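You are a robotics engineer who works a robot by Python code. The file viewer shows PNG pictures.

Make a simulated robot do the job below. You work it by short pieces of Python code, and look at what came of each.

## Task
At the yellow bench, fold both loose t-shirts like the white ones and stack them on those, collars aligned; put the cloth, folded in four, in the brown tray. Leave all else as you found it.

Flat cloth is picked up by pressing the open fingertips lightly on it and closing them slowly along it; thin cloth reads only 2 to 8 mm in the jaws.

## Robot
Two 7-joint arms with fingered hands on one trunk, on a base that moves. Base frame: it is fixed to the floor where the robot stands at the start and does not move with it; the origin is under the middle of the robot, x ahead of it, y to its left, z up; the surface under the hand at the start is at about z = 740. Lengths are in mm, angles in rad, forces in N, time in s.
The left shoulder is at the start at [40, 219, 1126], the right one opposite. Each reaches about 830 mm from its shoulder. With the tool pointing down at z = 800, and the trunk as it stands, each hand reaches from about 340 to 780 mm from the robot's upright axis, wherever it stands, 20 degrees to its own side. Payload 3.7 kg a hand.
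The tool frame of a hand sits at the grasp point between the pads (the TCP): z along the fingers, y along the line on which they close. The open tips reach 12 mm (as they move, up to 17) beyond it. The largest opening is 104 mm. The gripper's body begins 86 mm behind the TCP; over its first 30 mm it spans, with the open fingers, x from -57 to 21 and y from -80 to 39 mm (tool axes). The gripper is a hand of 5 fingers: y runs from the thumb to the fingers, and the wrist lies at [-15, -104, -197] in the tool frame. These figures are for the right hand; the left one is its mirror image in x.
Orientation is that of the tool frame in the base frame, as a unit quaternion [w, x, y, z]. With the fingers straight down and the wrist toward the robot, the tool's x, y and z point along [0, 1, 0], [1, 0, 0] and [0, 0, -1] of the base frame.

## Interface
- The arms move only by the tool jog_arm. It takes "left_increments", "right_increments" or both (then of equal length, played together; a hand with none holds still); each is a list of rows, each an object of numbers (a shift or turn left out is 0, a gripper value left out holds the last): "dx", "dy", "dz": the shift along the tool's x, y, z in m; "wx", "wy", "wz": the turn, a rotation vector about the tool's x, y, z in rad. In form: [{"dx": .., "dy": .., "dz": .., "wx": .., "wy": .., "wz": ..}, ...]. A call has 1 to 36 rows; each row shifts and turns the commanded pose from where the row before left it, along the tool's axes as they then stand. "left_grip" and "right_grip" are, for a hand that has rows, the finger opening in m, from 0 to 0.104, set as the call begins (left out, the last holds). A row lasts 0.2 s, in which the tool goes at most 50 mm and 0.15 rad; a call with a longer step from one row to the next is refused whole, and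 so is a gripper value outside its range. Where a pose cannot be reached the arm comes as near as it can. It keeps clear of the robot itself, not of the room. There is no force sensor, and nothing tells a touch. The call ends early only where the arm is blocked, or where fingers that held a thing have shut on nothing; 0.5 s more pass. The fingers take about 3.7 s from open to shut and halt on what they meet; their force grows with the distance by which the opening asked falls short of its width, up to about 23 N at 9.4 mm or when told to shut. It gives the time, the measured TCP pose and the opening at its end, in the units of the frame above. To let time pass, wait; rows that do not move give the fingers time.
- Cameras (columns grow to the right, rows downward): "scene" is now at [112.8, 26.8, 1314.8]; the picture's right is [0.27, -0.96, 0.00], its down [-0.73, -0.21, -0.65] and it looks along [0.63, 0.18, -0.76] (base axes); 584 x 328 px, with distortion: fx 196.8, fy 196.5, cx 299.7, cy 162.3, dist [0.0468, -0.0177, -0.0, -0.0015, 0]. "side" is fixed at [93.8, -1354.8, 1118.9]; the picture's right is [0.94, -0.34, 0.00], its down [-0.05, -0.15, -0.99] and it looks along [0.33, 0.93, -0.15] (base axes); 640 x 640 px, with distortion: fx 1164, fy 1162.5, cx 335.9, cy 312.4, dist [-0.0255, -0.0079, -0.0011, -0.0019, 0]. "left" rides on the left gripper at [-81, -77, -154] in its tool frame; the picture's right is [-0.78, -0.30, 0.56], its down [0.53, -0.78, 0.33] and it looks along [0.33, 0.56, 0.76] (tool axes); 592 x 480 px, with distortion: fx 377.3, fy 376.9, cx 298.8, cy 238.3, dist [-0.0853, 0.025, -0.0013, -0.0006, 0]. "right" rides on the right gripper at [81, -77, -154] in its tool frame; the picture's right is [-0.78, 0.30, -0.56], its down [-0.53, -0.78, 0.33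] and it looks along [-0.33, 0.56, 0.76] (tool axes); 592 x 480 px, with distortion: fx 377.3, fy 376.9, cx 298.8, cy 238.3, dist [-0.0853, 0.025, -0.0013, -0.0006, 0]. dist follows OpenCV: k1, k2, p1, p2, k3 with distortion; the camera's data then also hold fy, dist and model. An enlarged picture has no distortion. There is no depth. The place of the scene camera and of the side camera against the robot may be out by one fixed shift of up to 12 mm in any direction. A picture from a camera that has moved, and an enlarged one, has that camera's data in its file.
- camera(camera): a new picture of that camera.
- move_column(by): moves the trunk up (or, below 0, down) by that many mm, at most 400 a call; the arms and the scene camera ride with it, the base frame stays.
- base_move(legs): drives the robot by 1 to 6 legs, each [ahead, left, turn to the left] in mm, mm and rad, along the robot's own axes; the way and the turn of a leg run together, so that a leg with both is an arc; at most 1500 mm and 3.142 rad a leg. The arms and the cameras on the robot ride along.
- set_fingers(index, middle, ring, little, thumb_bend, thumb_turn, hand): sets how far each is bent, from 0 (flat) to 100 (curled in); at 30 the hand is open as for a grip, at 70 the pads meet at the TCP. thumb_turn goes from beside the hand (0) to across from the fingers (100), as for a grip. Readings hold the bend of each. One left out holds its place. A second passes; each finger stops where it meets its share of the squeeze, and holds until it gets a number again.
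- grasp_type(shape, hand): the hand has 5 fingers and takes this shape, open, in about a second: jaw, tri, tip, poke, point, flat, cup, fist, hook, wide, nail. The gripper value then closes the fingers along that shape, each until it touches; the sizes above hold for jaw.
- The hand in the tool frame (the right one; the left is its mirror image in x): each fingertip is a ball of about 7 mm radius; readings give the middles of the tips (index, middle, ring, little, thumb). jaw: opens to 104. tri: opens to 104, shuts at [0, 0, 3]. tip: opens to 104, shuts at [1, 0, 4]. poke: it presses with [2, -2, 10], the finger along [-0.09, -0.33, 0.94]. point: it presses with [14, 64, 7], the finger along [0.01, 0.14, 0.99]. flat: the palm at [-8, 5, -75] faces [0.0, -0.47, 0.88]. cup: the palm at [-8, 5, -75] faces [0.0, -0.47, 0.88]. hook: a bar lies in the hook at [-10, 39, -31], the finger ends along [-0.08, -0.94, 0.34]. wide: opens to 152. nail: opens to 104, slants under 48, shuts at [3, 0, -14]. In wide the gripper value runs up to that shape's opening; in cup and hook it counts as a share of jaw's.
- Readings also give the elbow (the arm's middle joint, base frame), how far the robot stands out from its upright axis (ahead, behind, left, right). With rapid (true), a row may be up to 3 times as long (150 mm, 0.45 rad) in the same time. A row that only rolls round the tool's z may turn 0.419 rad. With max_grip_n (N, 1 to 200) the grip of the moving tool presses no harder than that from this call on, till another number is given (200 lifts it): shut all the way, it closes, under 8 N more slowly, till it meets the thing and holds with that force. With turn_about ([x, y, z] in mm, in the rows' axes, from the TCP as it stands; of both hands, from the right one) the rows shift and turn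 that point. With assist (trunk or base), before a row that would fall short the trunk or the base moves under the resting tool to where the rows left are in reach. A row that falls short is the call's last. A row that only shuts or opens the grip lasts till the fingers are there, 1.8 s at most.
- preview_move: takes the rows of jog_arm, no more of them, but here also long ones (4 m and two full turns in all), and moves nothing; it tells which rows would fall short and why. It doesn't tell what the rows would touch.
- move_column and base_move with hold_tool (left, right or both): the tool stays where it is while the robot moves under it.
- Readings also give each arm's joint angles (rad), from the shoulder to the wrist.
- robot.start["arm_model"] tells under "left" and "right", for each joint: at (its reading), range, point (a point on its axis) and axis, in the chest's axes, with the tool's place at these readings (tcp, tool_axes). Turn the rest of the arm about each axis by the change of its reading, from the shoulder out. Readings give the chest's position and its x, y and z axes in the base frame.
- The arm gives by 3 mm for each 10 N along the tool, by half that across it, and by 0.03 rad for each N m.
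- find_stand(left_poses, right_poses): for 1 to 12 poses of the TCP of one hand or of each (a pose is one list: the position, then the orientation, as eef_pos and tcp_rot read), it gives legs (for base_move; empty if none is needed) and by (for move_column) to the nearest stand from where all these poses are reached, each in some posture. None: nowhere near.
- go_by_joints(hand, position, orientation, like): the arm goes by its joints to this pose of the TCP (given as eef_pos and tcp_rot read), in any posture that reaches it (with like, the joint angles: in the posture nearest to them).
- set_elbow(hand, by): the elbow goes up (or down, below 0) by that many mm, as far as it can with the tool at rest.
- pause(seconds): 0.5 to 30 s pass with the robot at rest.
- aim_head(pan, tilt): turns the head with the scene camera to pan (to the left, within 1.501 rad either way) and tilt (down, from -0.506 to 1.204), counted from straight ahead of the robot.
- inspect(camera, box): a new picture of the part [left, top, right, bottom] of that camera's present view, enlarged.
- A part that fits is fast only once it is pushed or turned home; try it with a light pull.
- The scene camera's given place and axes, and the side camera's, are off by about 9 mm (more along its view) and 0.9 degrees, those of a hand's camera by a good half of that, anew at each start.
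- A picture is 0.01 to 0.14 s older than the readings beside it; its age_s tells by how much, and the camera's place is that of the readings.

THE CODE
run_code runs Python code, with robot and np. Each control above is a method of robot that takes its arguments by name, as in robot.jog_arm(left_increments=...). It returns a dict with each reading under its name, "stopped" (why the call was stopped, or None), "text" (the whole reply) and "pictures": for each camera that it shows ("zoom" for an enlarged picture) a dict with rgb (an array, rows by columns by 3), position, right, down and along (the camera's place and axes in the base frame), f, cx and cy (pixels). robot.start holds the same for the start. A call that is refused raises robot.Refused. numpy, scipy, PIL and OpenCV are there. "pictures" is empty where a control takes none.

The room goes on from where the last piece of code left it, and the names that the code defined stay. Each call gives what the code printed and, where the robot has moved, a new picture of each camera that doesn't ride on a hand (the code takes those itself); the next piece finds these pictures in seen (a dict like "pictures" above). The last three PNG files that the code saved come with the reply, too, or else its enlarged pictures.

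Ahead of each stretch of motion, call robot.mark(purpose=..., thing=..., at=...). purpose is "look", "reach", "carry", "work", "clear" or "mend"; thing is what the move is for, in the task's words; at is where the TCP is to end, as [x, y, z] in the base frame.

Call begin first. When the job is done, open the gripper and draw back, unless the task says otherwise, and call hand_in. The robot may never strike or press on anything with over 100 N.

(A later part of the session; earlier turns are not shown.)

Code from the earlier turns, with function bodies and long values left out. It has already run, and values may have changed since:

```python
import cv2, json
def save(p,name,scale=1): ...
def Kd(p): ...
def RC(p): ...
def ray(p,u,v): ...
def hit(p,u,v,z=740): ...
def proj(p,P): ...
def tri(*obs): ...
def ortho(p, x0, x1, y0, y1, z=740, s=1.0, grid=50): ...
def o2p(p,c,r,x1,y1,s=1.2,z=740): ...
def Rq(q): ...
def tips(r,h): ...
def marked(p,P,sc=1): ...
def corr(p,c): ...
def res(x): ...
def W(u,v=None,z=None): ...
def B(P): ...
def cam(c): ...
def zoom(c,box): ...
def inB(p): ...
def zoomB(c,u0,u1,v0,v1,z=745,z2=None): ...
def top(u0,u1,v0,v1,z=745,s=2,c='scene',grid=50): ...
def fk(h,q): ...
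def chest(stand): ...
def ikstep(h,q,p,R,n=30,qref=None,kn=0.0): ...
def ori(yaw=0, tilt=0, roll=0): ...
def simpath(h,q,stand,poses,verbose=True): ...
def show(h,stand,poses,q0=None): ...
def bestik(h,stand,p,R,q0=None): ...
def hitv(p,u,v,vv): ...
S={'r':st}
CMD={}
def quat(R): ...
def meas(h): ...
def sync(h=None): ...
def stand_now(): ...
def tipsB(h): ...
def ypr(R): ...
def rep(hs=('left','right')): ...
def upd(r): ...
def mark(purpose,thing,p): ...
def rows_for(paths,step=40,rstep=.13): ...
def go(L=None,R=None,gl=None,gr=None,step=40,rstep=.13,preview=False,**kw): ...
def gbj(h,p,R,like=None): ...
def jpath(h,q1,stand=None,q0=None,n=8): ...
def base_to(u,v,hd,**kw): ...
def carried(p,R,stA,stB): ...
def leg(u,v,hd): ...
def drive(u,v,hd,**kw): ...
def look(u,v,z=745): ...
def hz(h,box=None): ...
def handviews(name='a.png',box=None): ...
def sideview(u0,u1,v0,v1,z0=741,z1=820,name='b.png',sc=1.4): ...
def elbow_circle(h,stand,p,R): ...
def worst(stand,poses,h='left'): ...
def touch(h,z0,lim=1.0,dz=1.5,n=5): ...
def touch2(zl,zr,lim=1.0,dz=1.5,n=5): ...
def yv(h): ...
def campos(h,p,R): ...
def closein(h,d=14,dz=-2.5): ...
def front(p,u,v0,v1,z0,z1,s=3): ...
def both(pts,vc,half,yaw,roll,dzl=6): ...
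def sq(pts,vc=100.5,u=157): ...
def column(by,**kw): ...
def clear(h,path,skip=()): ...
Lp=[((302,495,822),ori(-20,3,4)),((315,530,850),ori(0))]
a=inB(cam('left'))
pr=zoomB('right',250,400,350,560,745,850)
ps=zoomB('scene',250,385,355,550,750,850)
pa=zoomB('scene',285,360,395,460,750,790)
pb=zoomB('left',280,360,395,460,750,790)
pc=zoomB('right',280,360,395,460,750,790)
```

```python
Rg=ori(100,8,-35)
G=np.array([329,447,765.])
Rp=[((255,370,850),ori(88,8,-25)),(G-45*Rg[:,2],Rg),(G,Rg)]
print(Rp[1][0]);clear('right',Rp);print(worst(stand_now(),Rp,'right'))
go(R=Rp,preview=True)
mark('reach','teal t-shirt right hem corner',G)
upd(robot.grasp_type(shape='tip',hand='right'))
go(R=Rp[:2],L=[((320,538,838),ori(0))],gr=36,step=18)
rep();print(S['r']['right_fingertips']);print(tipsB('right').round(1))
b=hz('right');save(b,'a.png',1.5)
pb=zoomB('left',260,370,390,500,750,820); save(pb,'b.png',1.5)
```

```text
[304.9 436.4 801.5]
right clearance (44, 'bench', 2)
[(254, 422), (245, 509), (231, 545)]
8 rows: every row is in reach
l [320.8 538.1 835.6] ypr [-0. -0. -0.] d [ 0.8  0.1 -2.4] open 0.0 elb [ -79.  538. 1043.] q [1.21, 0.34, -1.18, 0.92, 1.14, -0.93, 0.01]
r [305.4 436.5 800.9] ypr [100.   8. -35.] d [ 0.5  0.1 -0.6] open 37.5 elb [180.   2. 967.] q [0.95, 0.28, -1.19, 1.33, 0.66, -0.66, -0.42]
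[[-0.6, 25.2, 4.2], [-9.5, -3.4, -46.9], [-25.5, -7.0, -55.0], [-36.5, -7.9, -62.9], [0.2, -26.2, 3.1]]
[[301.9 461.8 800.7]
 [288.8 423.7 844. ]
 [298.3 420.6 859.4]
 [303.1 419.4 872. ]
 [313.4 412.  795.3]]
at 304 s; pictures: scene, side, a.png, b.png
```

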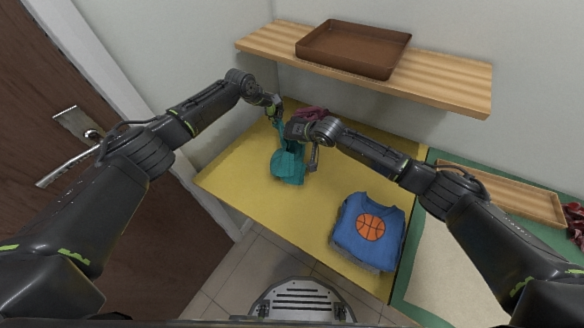

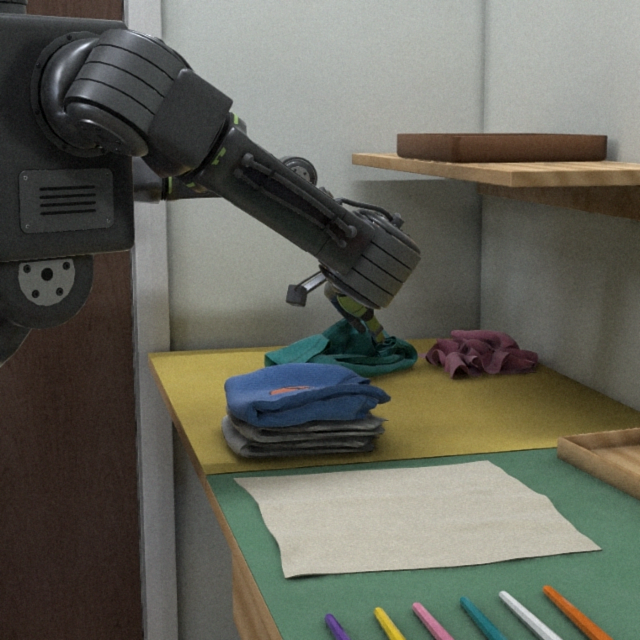

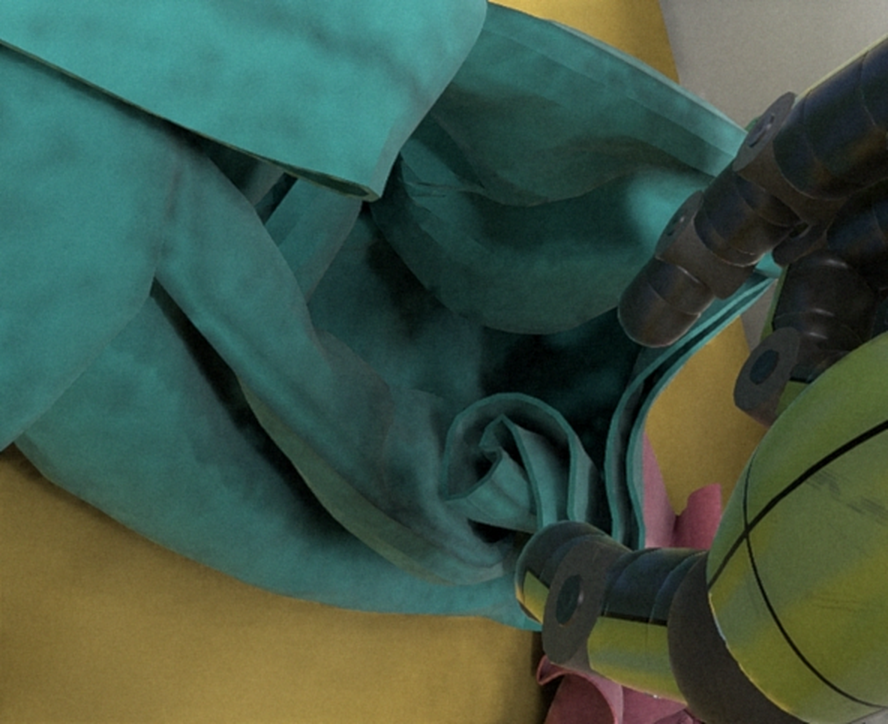

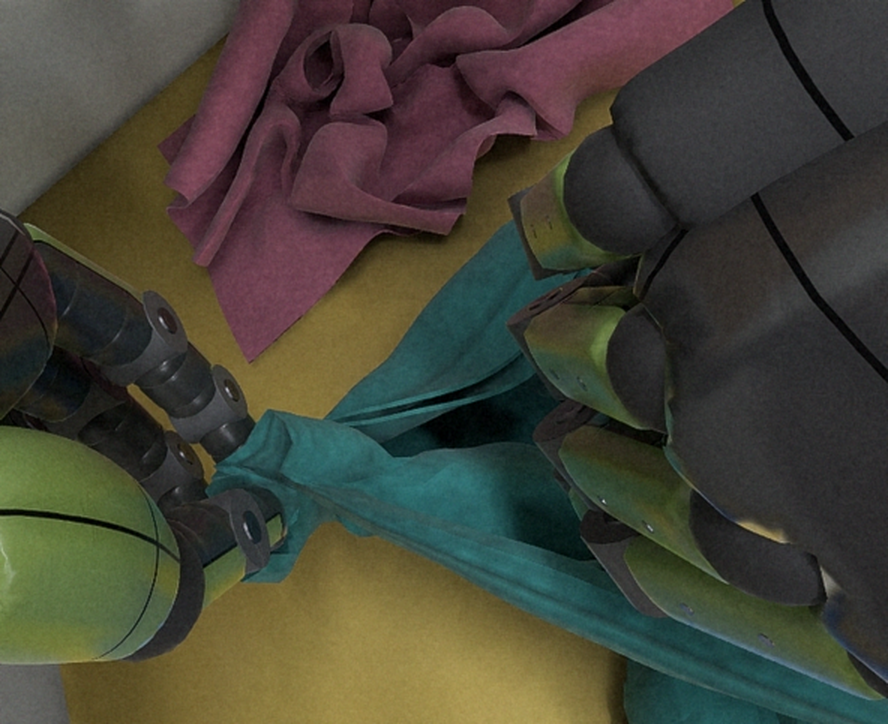

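```python
def overlay(p,pts,name,sc=1.5,rad=7):
    im=cv2.resize(np.ascontiguousarray(p['rgb']),None,fx=sc,fy=sc,interpolation=cv2.INTER_CUBIC)
    for k,X_ in enumerate(pts):
        X_=np.array(X_,float);c_=RC(p)@(X_[:3]-np.array(p['position']));f_=p['f']
        x,y=(p['cx']+f_*c_[0]/c_[2])*sc,(p['cy']+f_*c_[1]/c_[2])*sc
        rr=X_[3] if len(X_)>3 else rad
        cv2.circle(im,(int(x),int(y)),max(2,int(rr*f_/c_[2]*sc)),(255,255,0) if rr>2 else (255,0,0),1 if rr>2 else -1)
        cv2.putText(im,str(k),(int(x)+3,int(y)-3),cv2.FONT_HERSHEY_SIMPLEX,.5,(255,255,255),1)
    save(im,name)
overlay(b,[(321.7,433.1,762.4,1),(316.9,457.5,773,1),(317.4,454.4,758.4,1),G+Rg@[0,25,4],G+Rg@[0,-26,3],G+Rg@[0,0,4],tipsB('right')[0],tipsB('right')[4]],'a.png')
print('B',tri((b,445/1.5,500/1.5),(pc,443/1.6,388/1.6)),tri((b,445/1.5,500/1.5),(pa,515/1.8,322/1.8)))
print('lb',tri((b,505/1.5,394/1.5),(pa,378/1.8,235/1.8)))
pv=sideview(290,380,430,460,745,810,name='b.png')
```

```text
B (array([323.4, 437.2, 756.5]), [np.float64(1.877718177534696), np.float64(1.8777181775348932)]) (array([327.8, 437.1, 754.1]), [np.float64(1.2239711864194716), np.float64(1.2239711864194656)])
lb (array([328.4, 466. , 757.4]), [np.float64(3.236421018789872), np.float64(3.2364210187899305)])
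at 304 s; pictures: a.png, b.png
```

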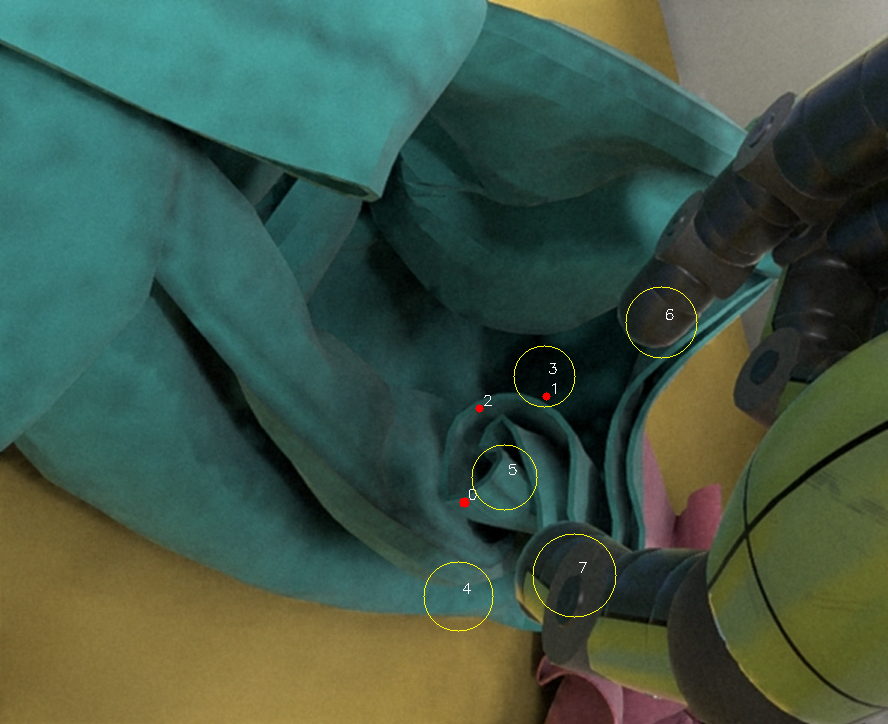

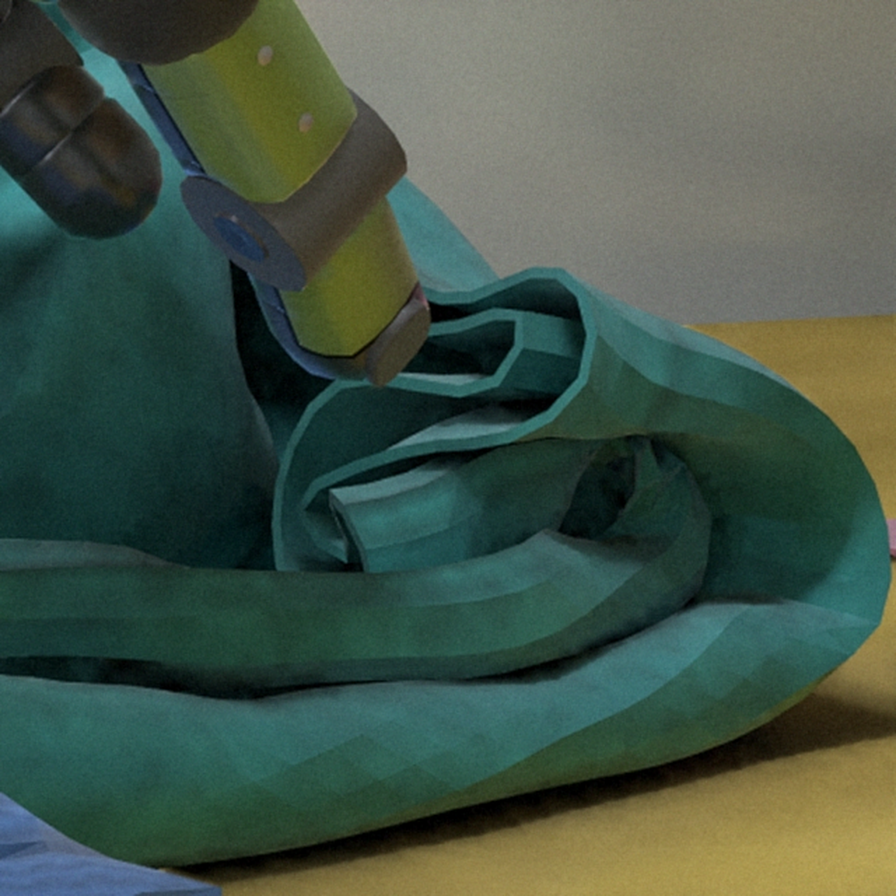

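```python
for n_,(x,y,vv) in {'tube near low':(275,560,455),'tube near top':(335,385,455),'corner top':(332,492,443),'corner low':(365,570,434),'ridge':(400,572,422),'ridge2':(545,535,428),'sheet':(520,435,430),'thumb tip':(335,340,412)}.items():
    print(n_,hitv(pv,x/1.4,y/1.4,vv).round(1))
print(tipsB('right')[4])
```

```text
tube near low [318.3 455.  764.4]
tube near top [324.8 455.  783.1]
corner top [321.1 443.  774. ]
corner low [322.1 434.  767.4]
ridge [322.4 422.  769.5]
ridge2 [340.  428.  771.4]
sheet [337.8 430.  781.8]
thumb tip [312.3 412.  796.5]
[313.4 412.  795.3]
at 304 s; pictures: none, as the robot has not moved
```

```python
Rg=ori(100,-2,-35);G=np.array([328,447,772.])
go(R=[(G,Rg)],gr=32,step=12)
rep(['right']);print(tipsB('right')[[0,4]].round(1))
b=hz('right');save(b,'a.png',1.5)
pv=sideview(290,380,430,460,745,810,name='b.png')
```

```text
r [327.8 446.6 771.6] ypr [100.  -2. -35.] d [-0.2 -0.4 -0.4] open 30.6 elb [169.  48. 975.] q [0.99, 0.13, -1.22, 1.09, 0.59, -0.74, -0.4]
[[326.3 468.9 768. ]
 [333.2 423.3 770.5]]
at 306 s; pictures: scene, side, a.png, b.png
```

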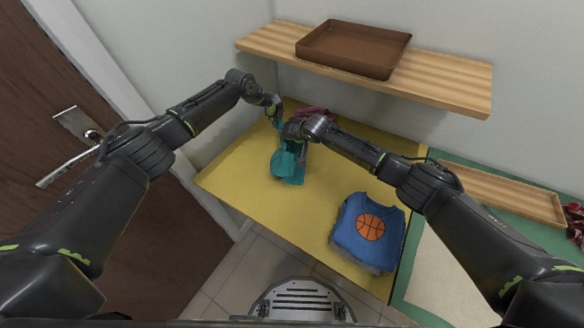

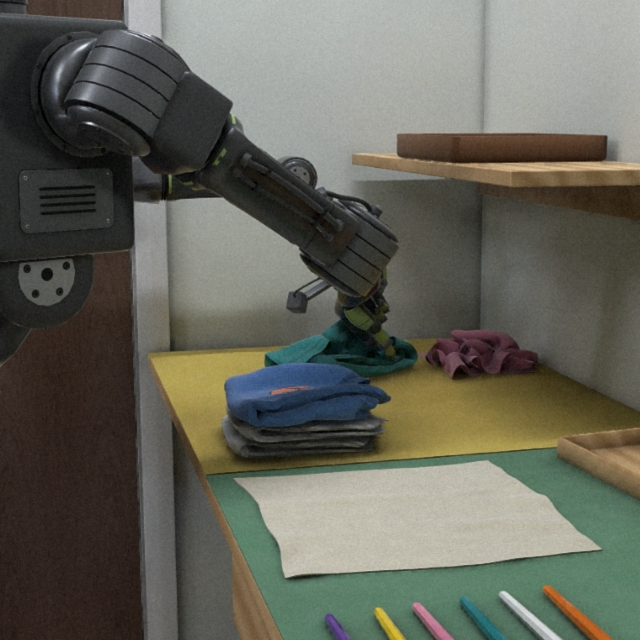

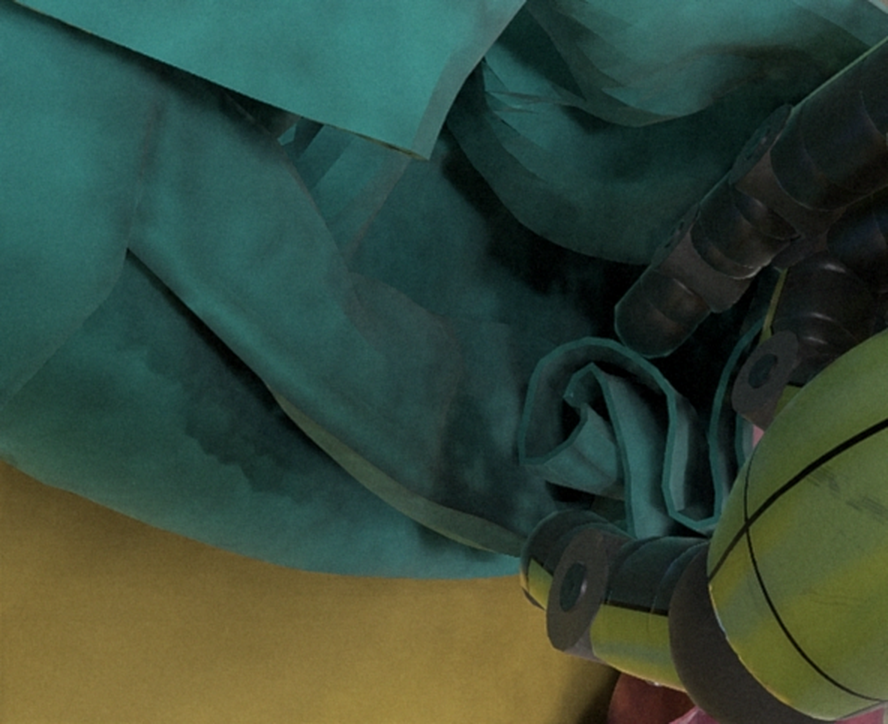

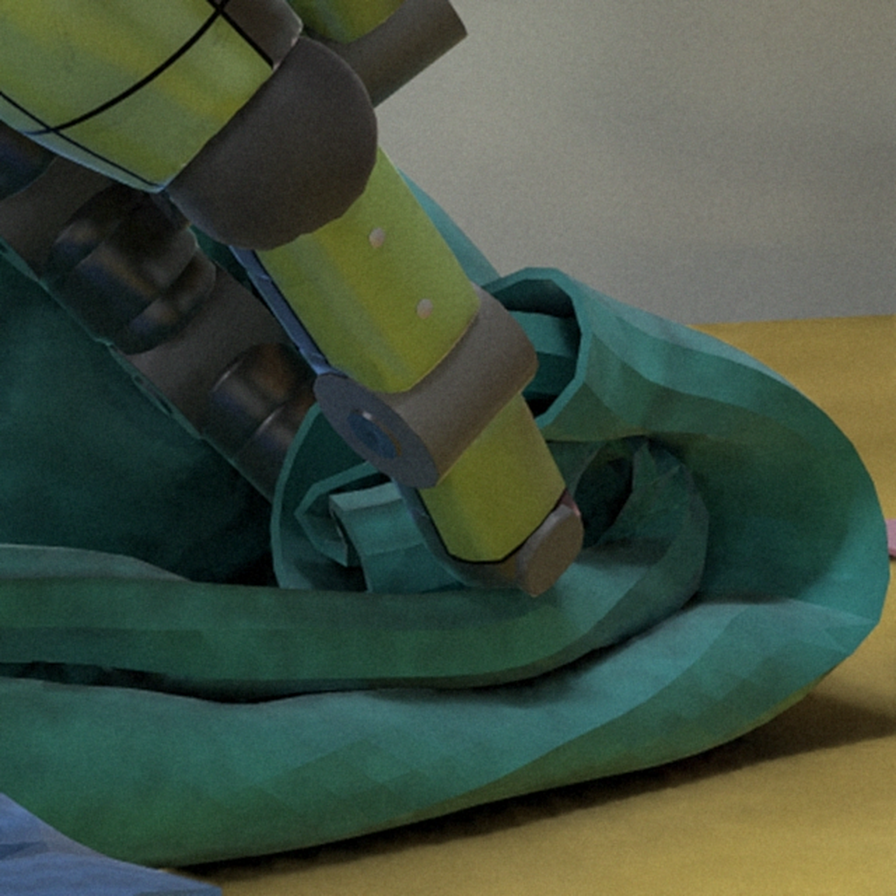

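```python
go(R=[((328.5,446,770),)],gr=0,step=.6,max_grip_n=12)
go(R=[((328.5,446,770),)],gr=0)
rep(['right']);print(S['r']['right_fingertips'])
b=hz('right');save(b,'a.png',1.4)
mark('work','teal t-shirt: spread the hem',(312,420,805))
go(R=[((312,420,805),ori(85,0,-28))],step=14)
rep()
b=hz('right');save(b,'b.png',1.4)
pv=sideview(260,380,420,460,745,850,name='c.png')
```

```text
r [328.9 446.5 769.6] ypr [100.  -2. -35.] d [ 0.4  0.5 -0.4] open 0.0 elb [169.  48. 974.] q [0.99, 0.13, -1.22, 1.08, 0.59, -0.74, -0.4]
[[2.2, 3.2, 3.7], [-9.1, -1.9, -59.1], [-24.8, -4.4, -64.8], [-36.6, -6.1, -70.5], [-1.1, -10.4, 4.4]]
l [320.7 538.2 835.4] ypr [-0. -0. -0.] d [ 0.7  0.2 -2.6] open 0.0 elb [ -79.  538. 1043.] q [1.21, 0.34, -1.18, 0.92, 1.14, -0.93, 0.01]
r [311.9 419.2 805. ] ypr [ 85.  -0. -28.] d [-0.1 -0.8  0. ] open 0.0 elb [172.  32. 969.] q [0.96, 0.18, -1.13, 1.31, 0.46, -1.01, -0.08]
at 311 s; pictures: scene, side, a.png, b.png, c.png
```

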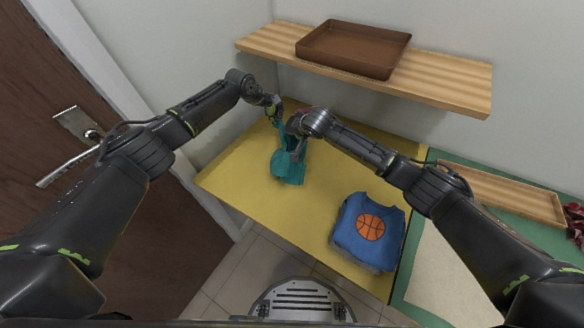

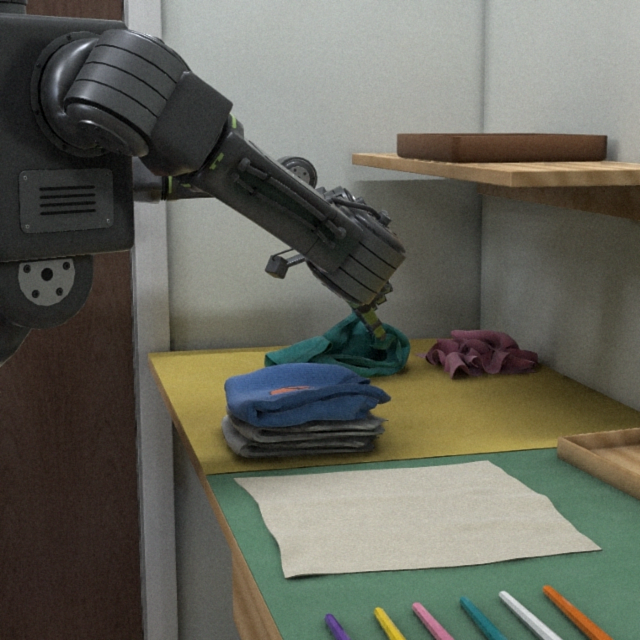

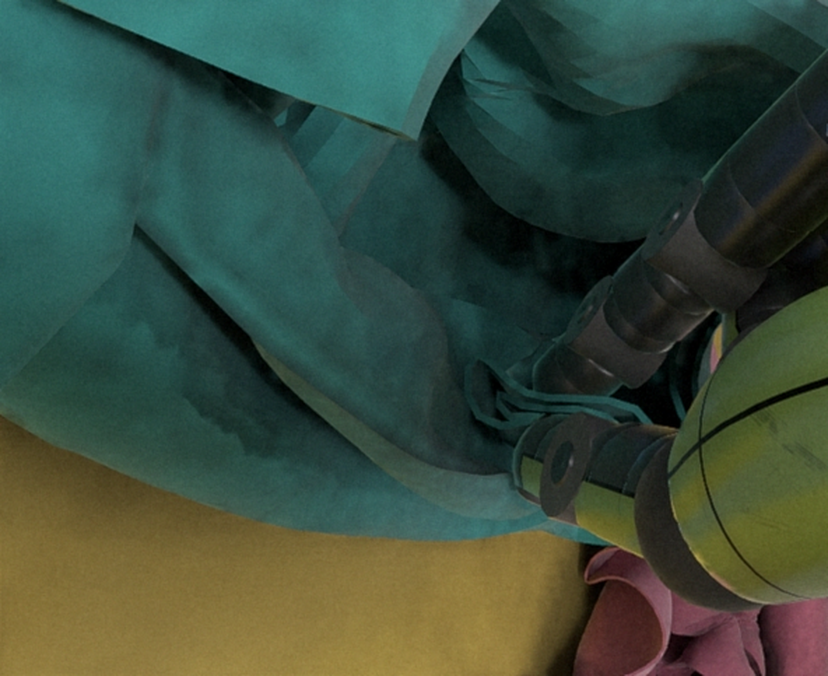

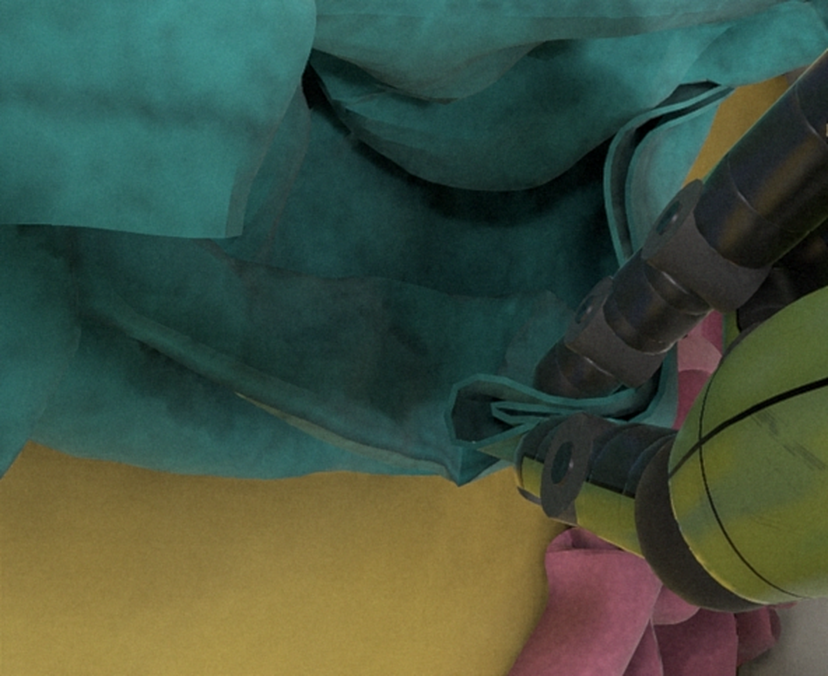

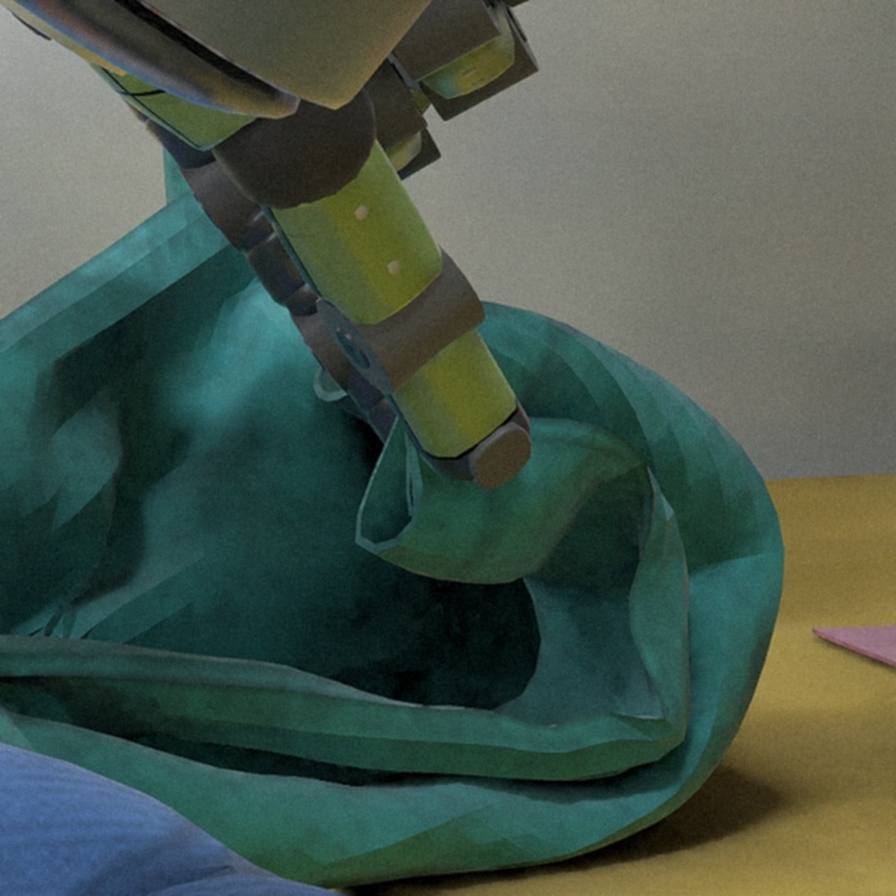

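```python
mark('work','teal t-shirt: spread the hem',(295,340,890))
Lp=[((305,535,865),ori(5)),((295,532,895),ori(12))]
Rp=[((300,380,850),ori(82,10,-20)),((295,340,890),ori(80,20,-12))]
clear('left',Lp);clear('right',Rp);print(worst(stand_now(),Lp))
go(L=Lp,R=Rp,step=20)
rep()
ps=zoomB('scene',100,385,300,560,745,900); save(ps,'a.png',1.8)
a,b=handviews('b.png')
```

```text
left clearance (27, 'shelf', 1)
right clearance (31, 'shelf', 1)
[(569, 539), (577, 520)]
l [296.3 529.9 893.5] ypr [12. -0. -0.] d [ 1.3 -2.1 -1.5] open 0.0 elb [-100.  565. 1065.] q [1.28, 0.45, -1.22, 1.23, 0.98, -1.1, 0.46]
r [294.4 340.3 891. ] ypr [ 80.  20. -12.] d [-0.6  0.3  1. ] open 0.0 elb [185. -99. 968.] q [0.84, 0.57, -0.9, 1.78, 0.83, -0.87, -0.06]
at 313 s; pictures: scene, side, a.png, b.png
```

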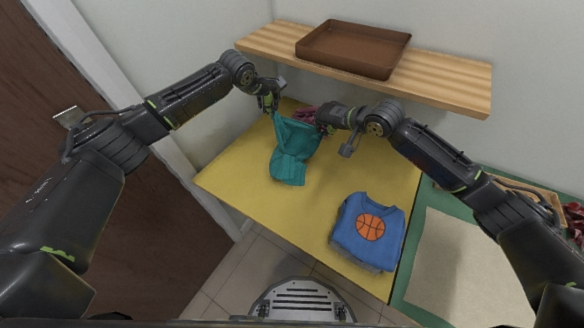

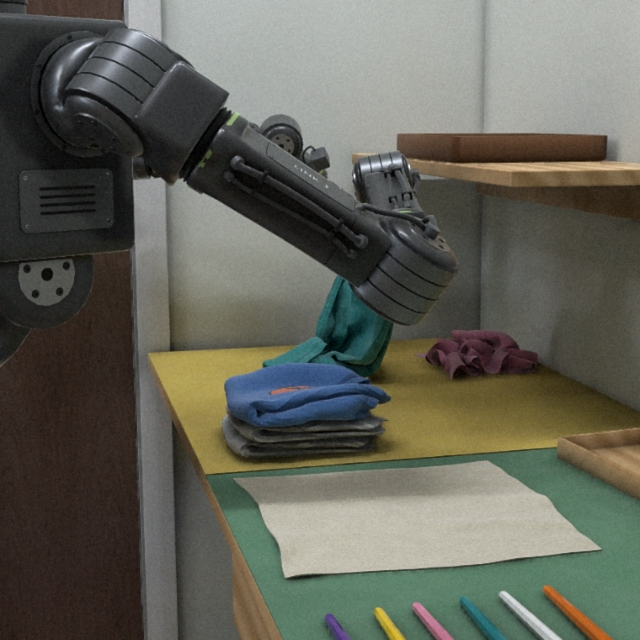

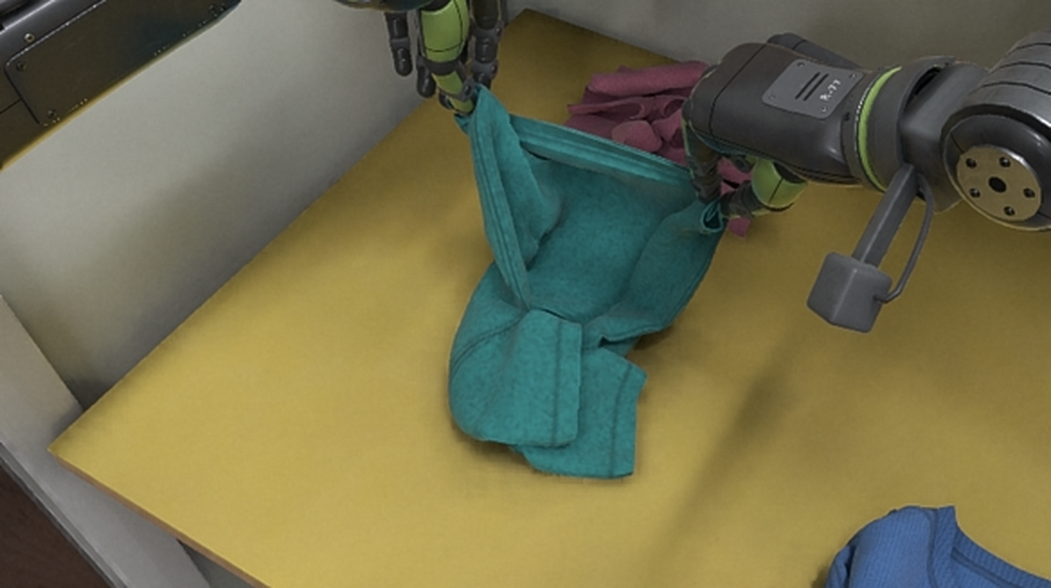

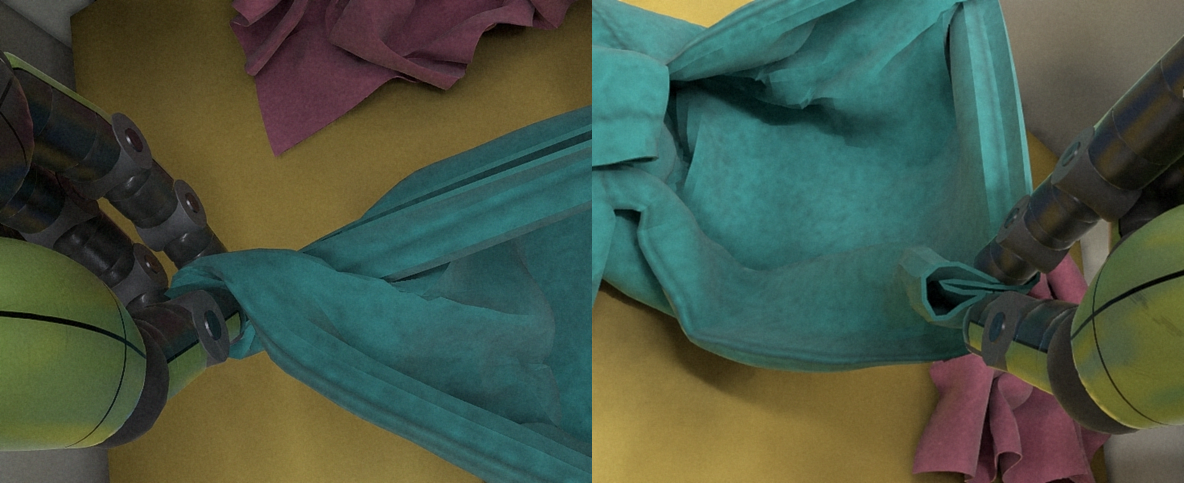

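```python
mark('work','teal t-shirt: hang it out flat',(-10,410,1105))
drive(-520,88,28.5)
rep()
pL,pR=CMD['left'][0],CMD['right'][0]
Lp=[((pL[0]-5,pL[1]-2,1110),ori(12))];Rp=[((pL[0]-5,pL[1]-189,1106),ori(80,25,-5))]
clear('left',Lp);clear('right',Rp);print(worst(stand_now(),Lp),worst(stand_now(),Rp,'right'))
go(L=Lp,R=Rp,preview=True)
ps=zoomB('scene',-50,250,280,560,745,900); save(ps,'a.png',1.8)
```

```text
stand [-522.    86.5   28.9 1141.6] None [700.0, 360.0, 420.0, 460.0]
l [-10.2 504.9 893.3] ypr [12. -0. -0.] d [0. 0. 0.] open 0.0 elb [-407.  540. 1064.] q [1.28, 0.45, -1.22, 1.24, 0.97, -1.1, 0.48]
r [-12.  315.  890.4] ypr [ 80.  20. -12.] d [0. 0. 0.] open 0.0 elb [-121. -123.  968.] q [0.84, 0.57, -0.9, 1.78, 0.83, -0.87, -0.06]
left clearance (99, 'handle', 0)
right clearance (164, 'stack', 0)
[(534, 540)] [(222, 421)]
6 rows: every row is in reach
at 316 s; pictures: scene, side, a.png
```

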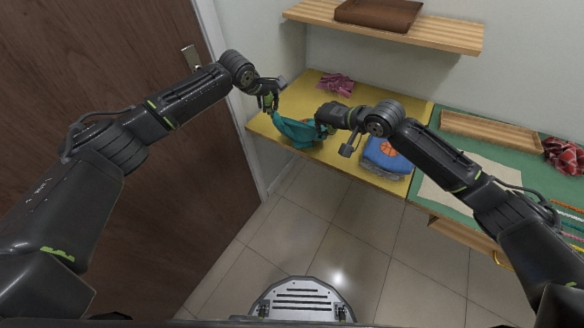

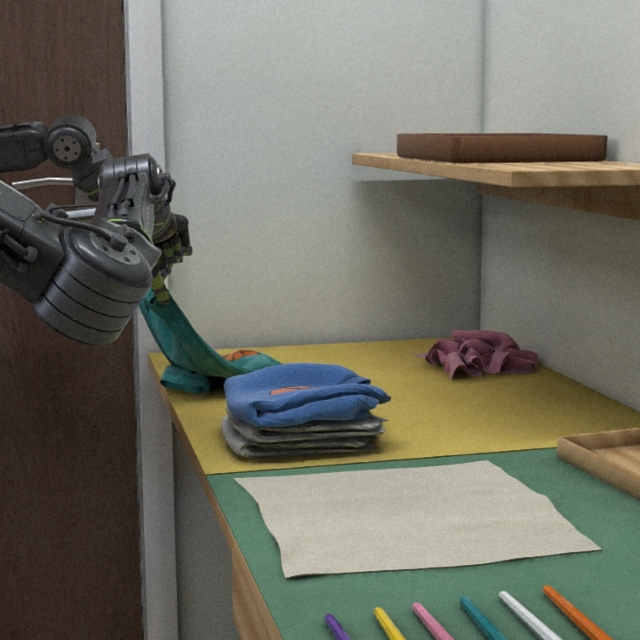

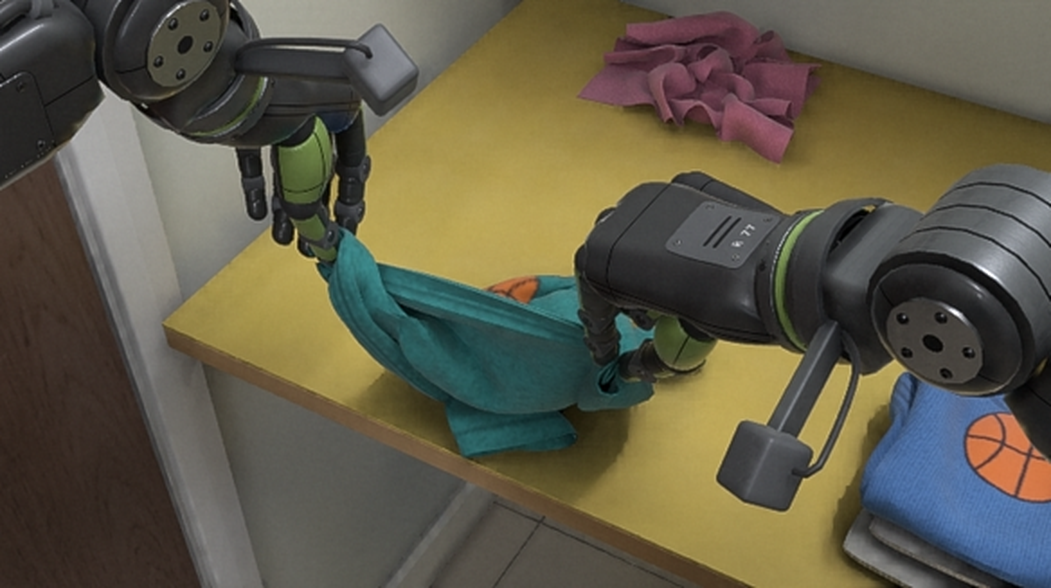

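```python
Lp=[((-5,505,1000),ori(12)),((-35,503,1135),ori(12,8))];Rp=[((-7,316,997),ori(80,22,-8)),((-37,314,1132),ori(80,25,-5))]
print(worst(stand_now(),Lp))
go(L=Lp,R=Rp,step=32)
upd(robot.pause(seconds=1))
look(-20,410,900)
rep()
ps=zoomB('scene',-60,20,200,620,720,1130); save(ps,'a.png',1.8)
pv=sideview(-200,200,300,500,700,1150,name='b.png')
```

```text
[(545, 528), (560, 501)]
l [ -35.5  502.5 1136.5] ypr [12.  8. -0.] d [-0.5 -0.5  1.5] open 0.0 elb [-412.  555. 1167.] q [1.62, 0.5, -1.04, 1.36, 1.11, -1.42, 0.47]
r [ -38.   314.9 1131.8] ypr [80. 25. -5.] d [-1.   0.9 -0.2] open 0.0 elb [ -73.  -82. 1074.] q [1.27, 0.52, -0.71, 1.82, 1.18, -1.25, 0.12]
at 320 s; pictures: scene, side, a.png, b.png
```

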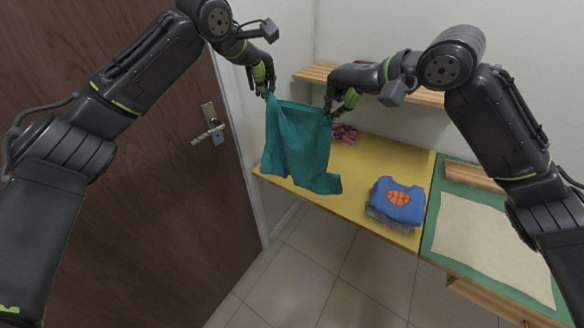

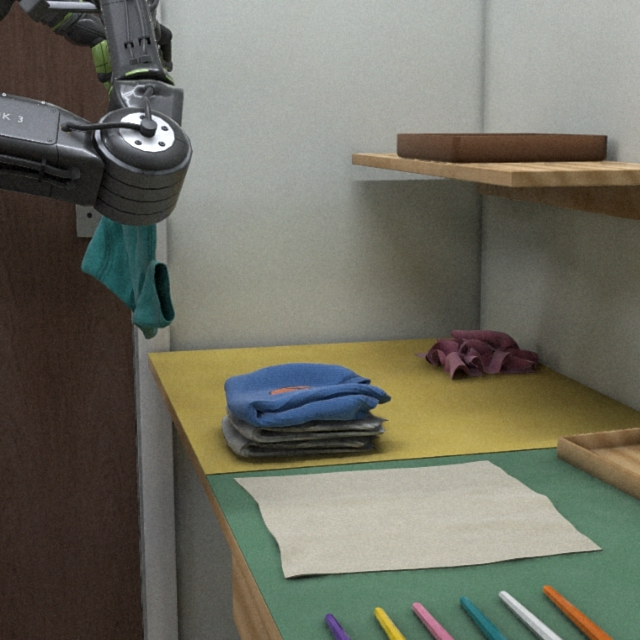

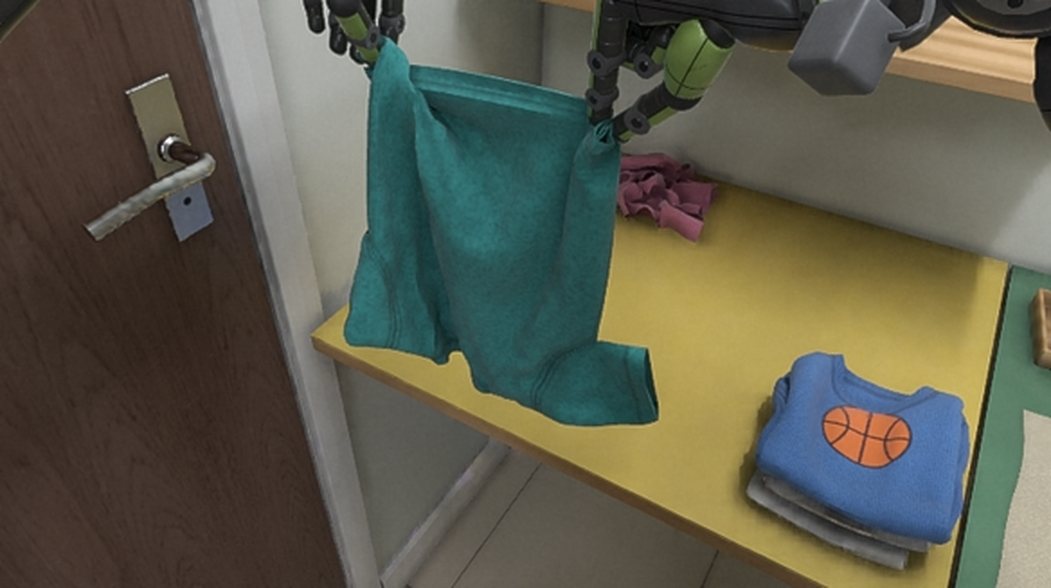

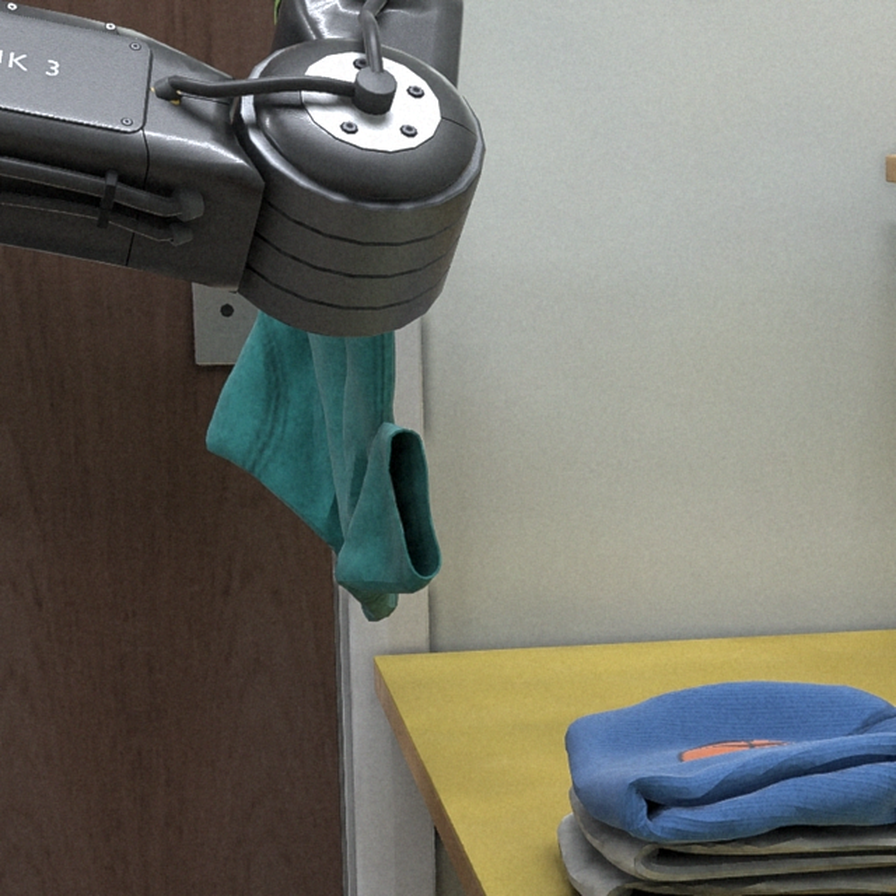

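```python
a=inB(cam('left'));b=inB(cam('right'));save(np.hstack([a['rgb'],b['rgb']]),'a.png',1.2)
ps=zoomB('scene',-110,20,420,600,800,1130); save(ps,'b.png',1.8)
pv2=sideview(-140,20,450,560,790,1000,name='c.png')
```

```text
at 320 s; pictures: a.png, b.png, c.png
```

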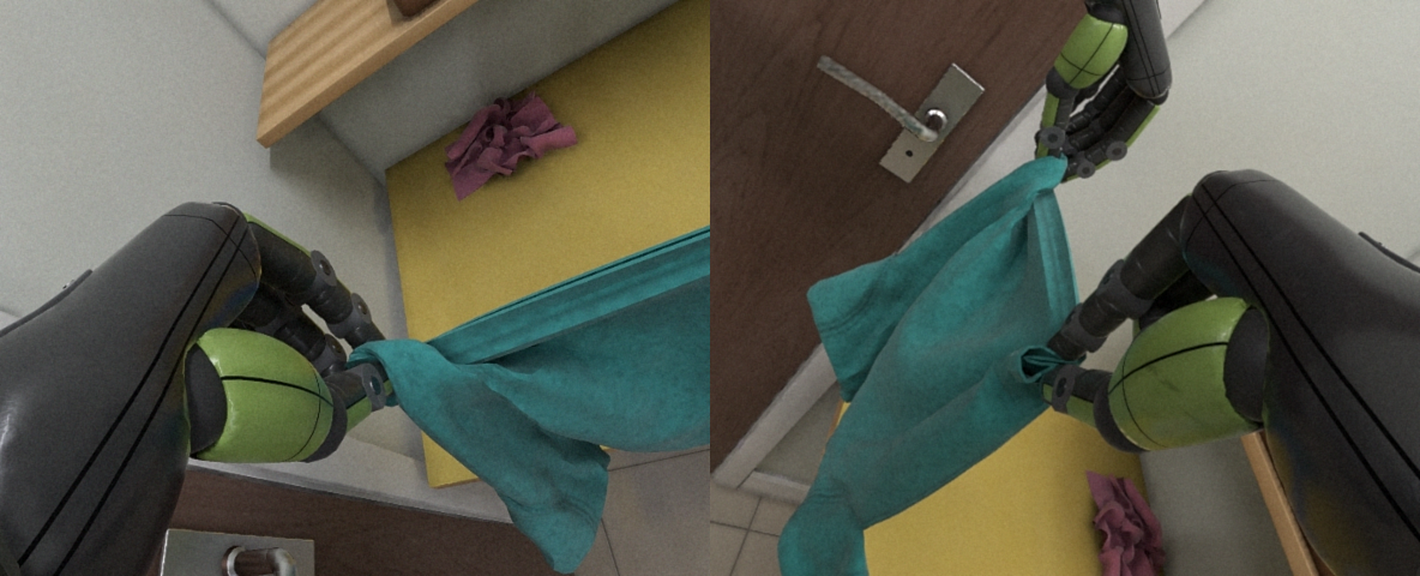

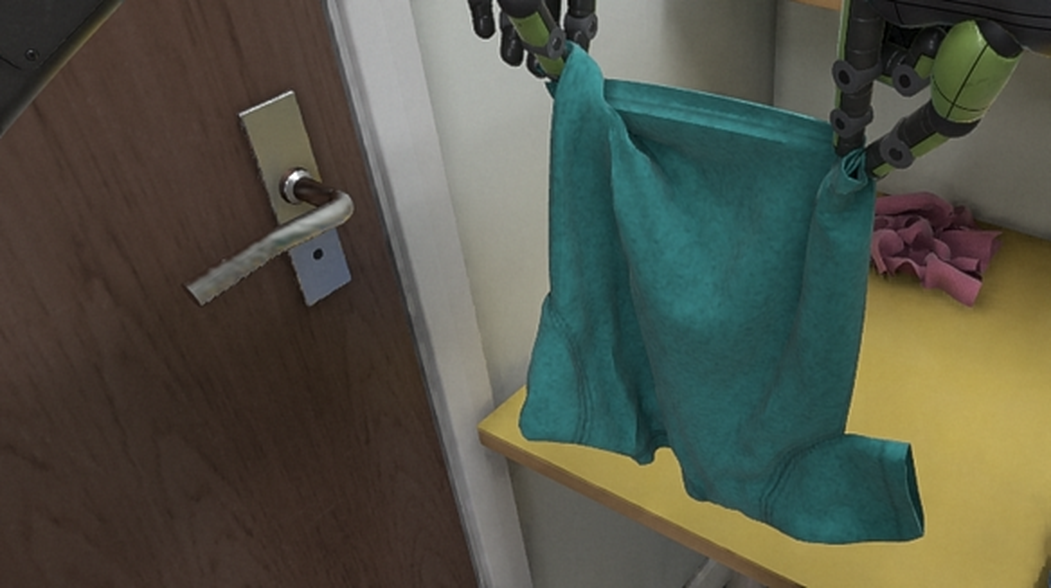

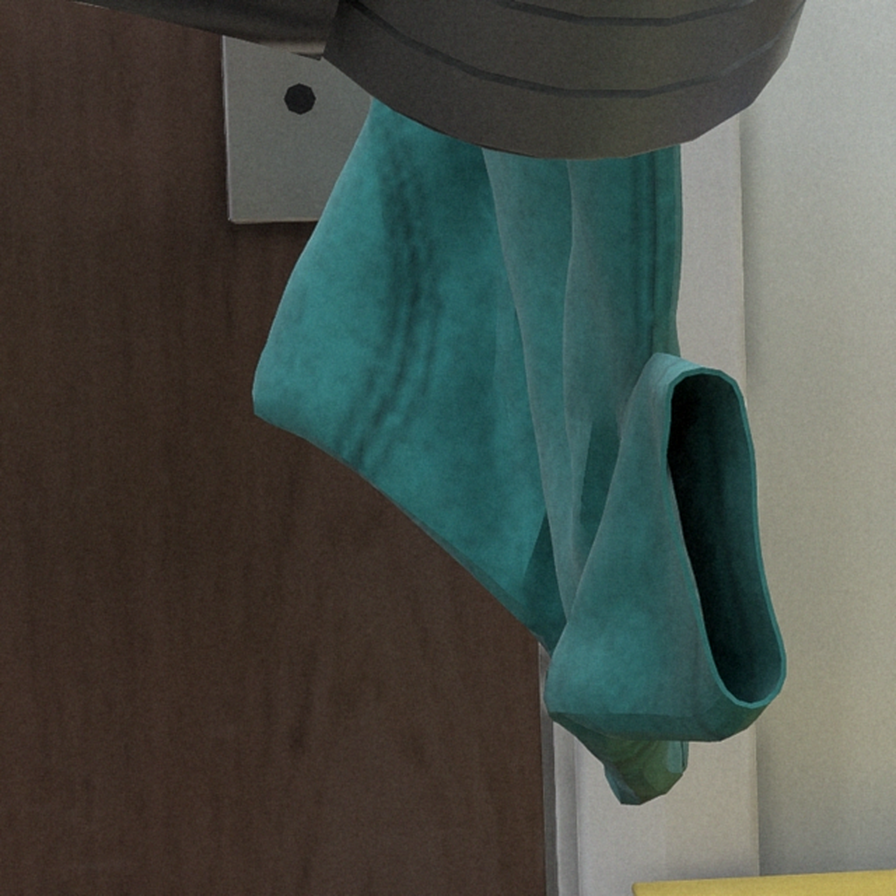

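```python
mark('work','teal t-shirt: lay it flat',(345,395,790))
Lp=[((-62,500,1040),ori(12,4)),((-70,498,835),ori(12,5))];Rp=[((-62,313,1036),ori(80,25,-5)),((-45,314,830),ori(82,35,-5))]
clear('left',Lp);clear('right',Rp);print(worst(stand_now(),Lp))
go(L=Lp,R=Rp,step=38)
drive(-185,76,28.9)
look(180,420)
rep()
ps=zoomB('scene',-40,330,190,650,720,830); save(ps,'a.png',1.8)
```

```text
left clearance (90, 'handle', 1)
right clearance (79, 'stack', 1)
[(580, 465), (581, 462)]
stand [-184.7   76.4   28.9 1141.7] None [640.0, 350.0, 470.0, 480.0]
l [262.1 488.7 837.4] ypr [12.  5. -0.] d [-1.3  0.3  1.2] open 0.0 elb [-145.  557. 1025.] q [1.08, 0.65, -1.23, 1.57, 0.76, -0.99, 0.68]
r [287.8 306.  831.4] ypr [82. 35. -5.] d [-2.   1.2  1.4] open 0.0 elb [ 180. -174.  937.] q [0.63, 0.65, -0.95, 1.72, 1.07, -0.36, -0.31]
at 326 s; pictures: scene, side, a.png
```

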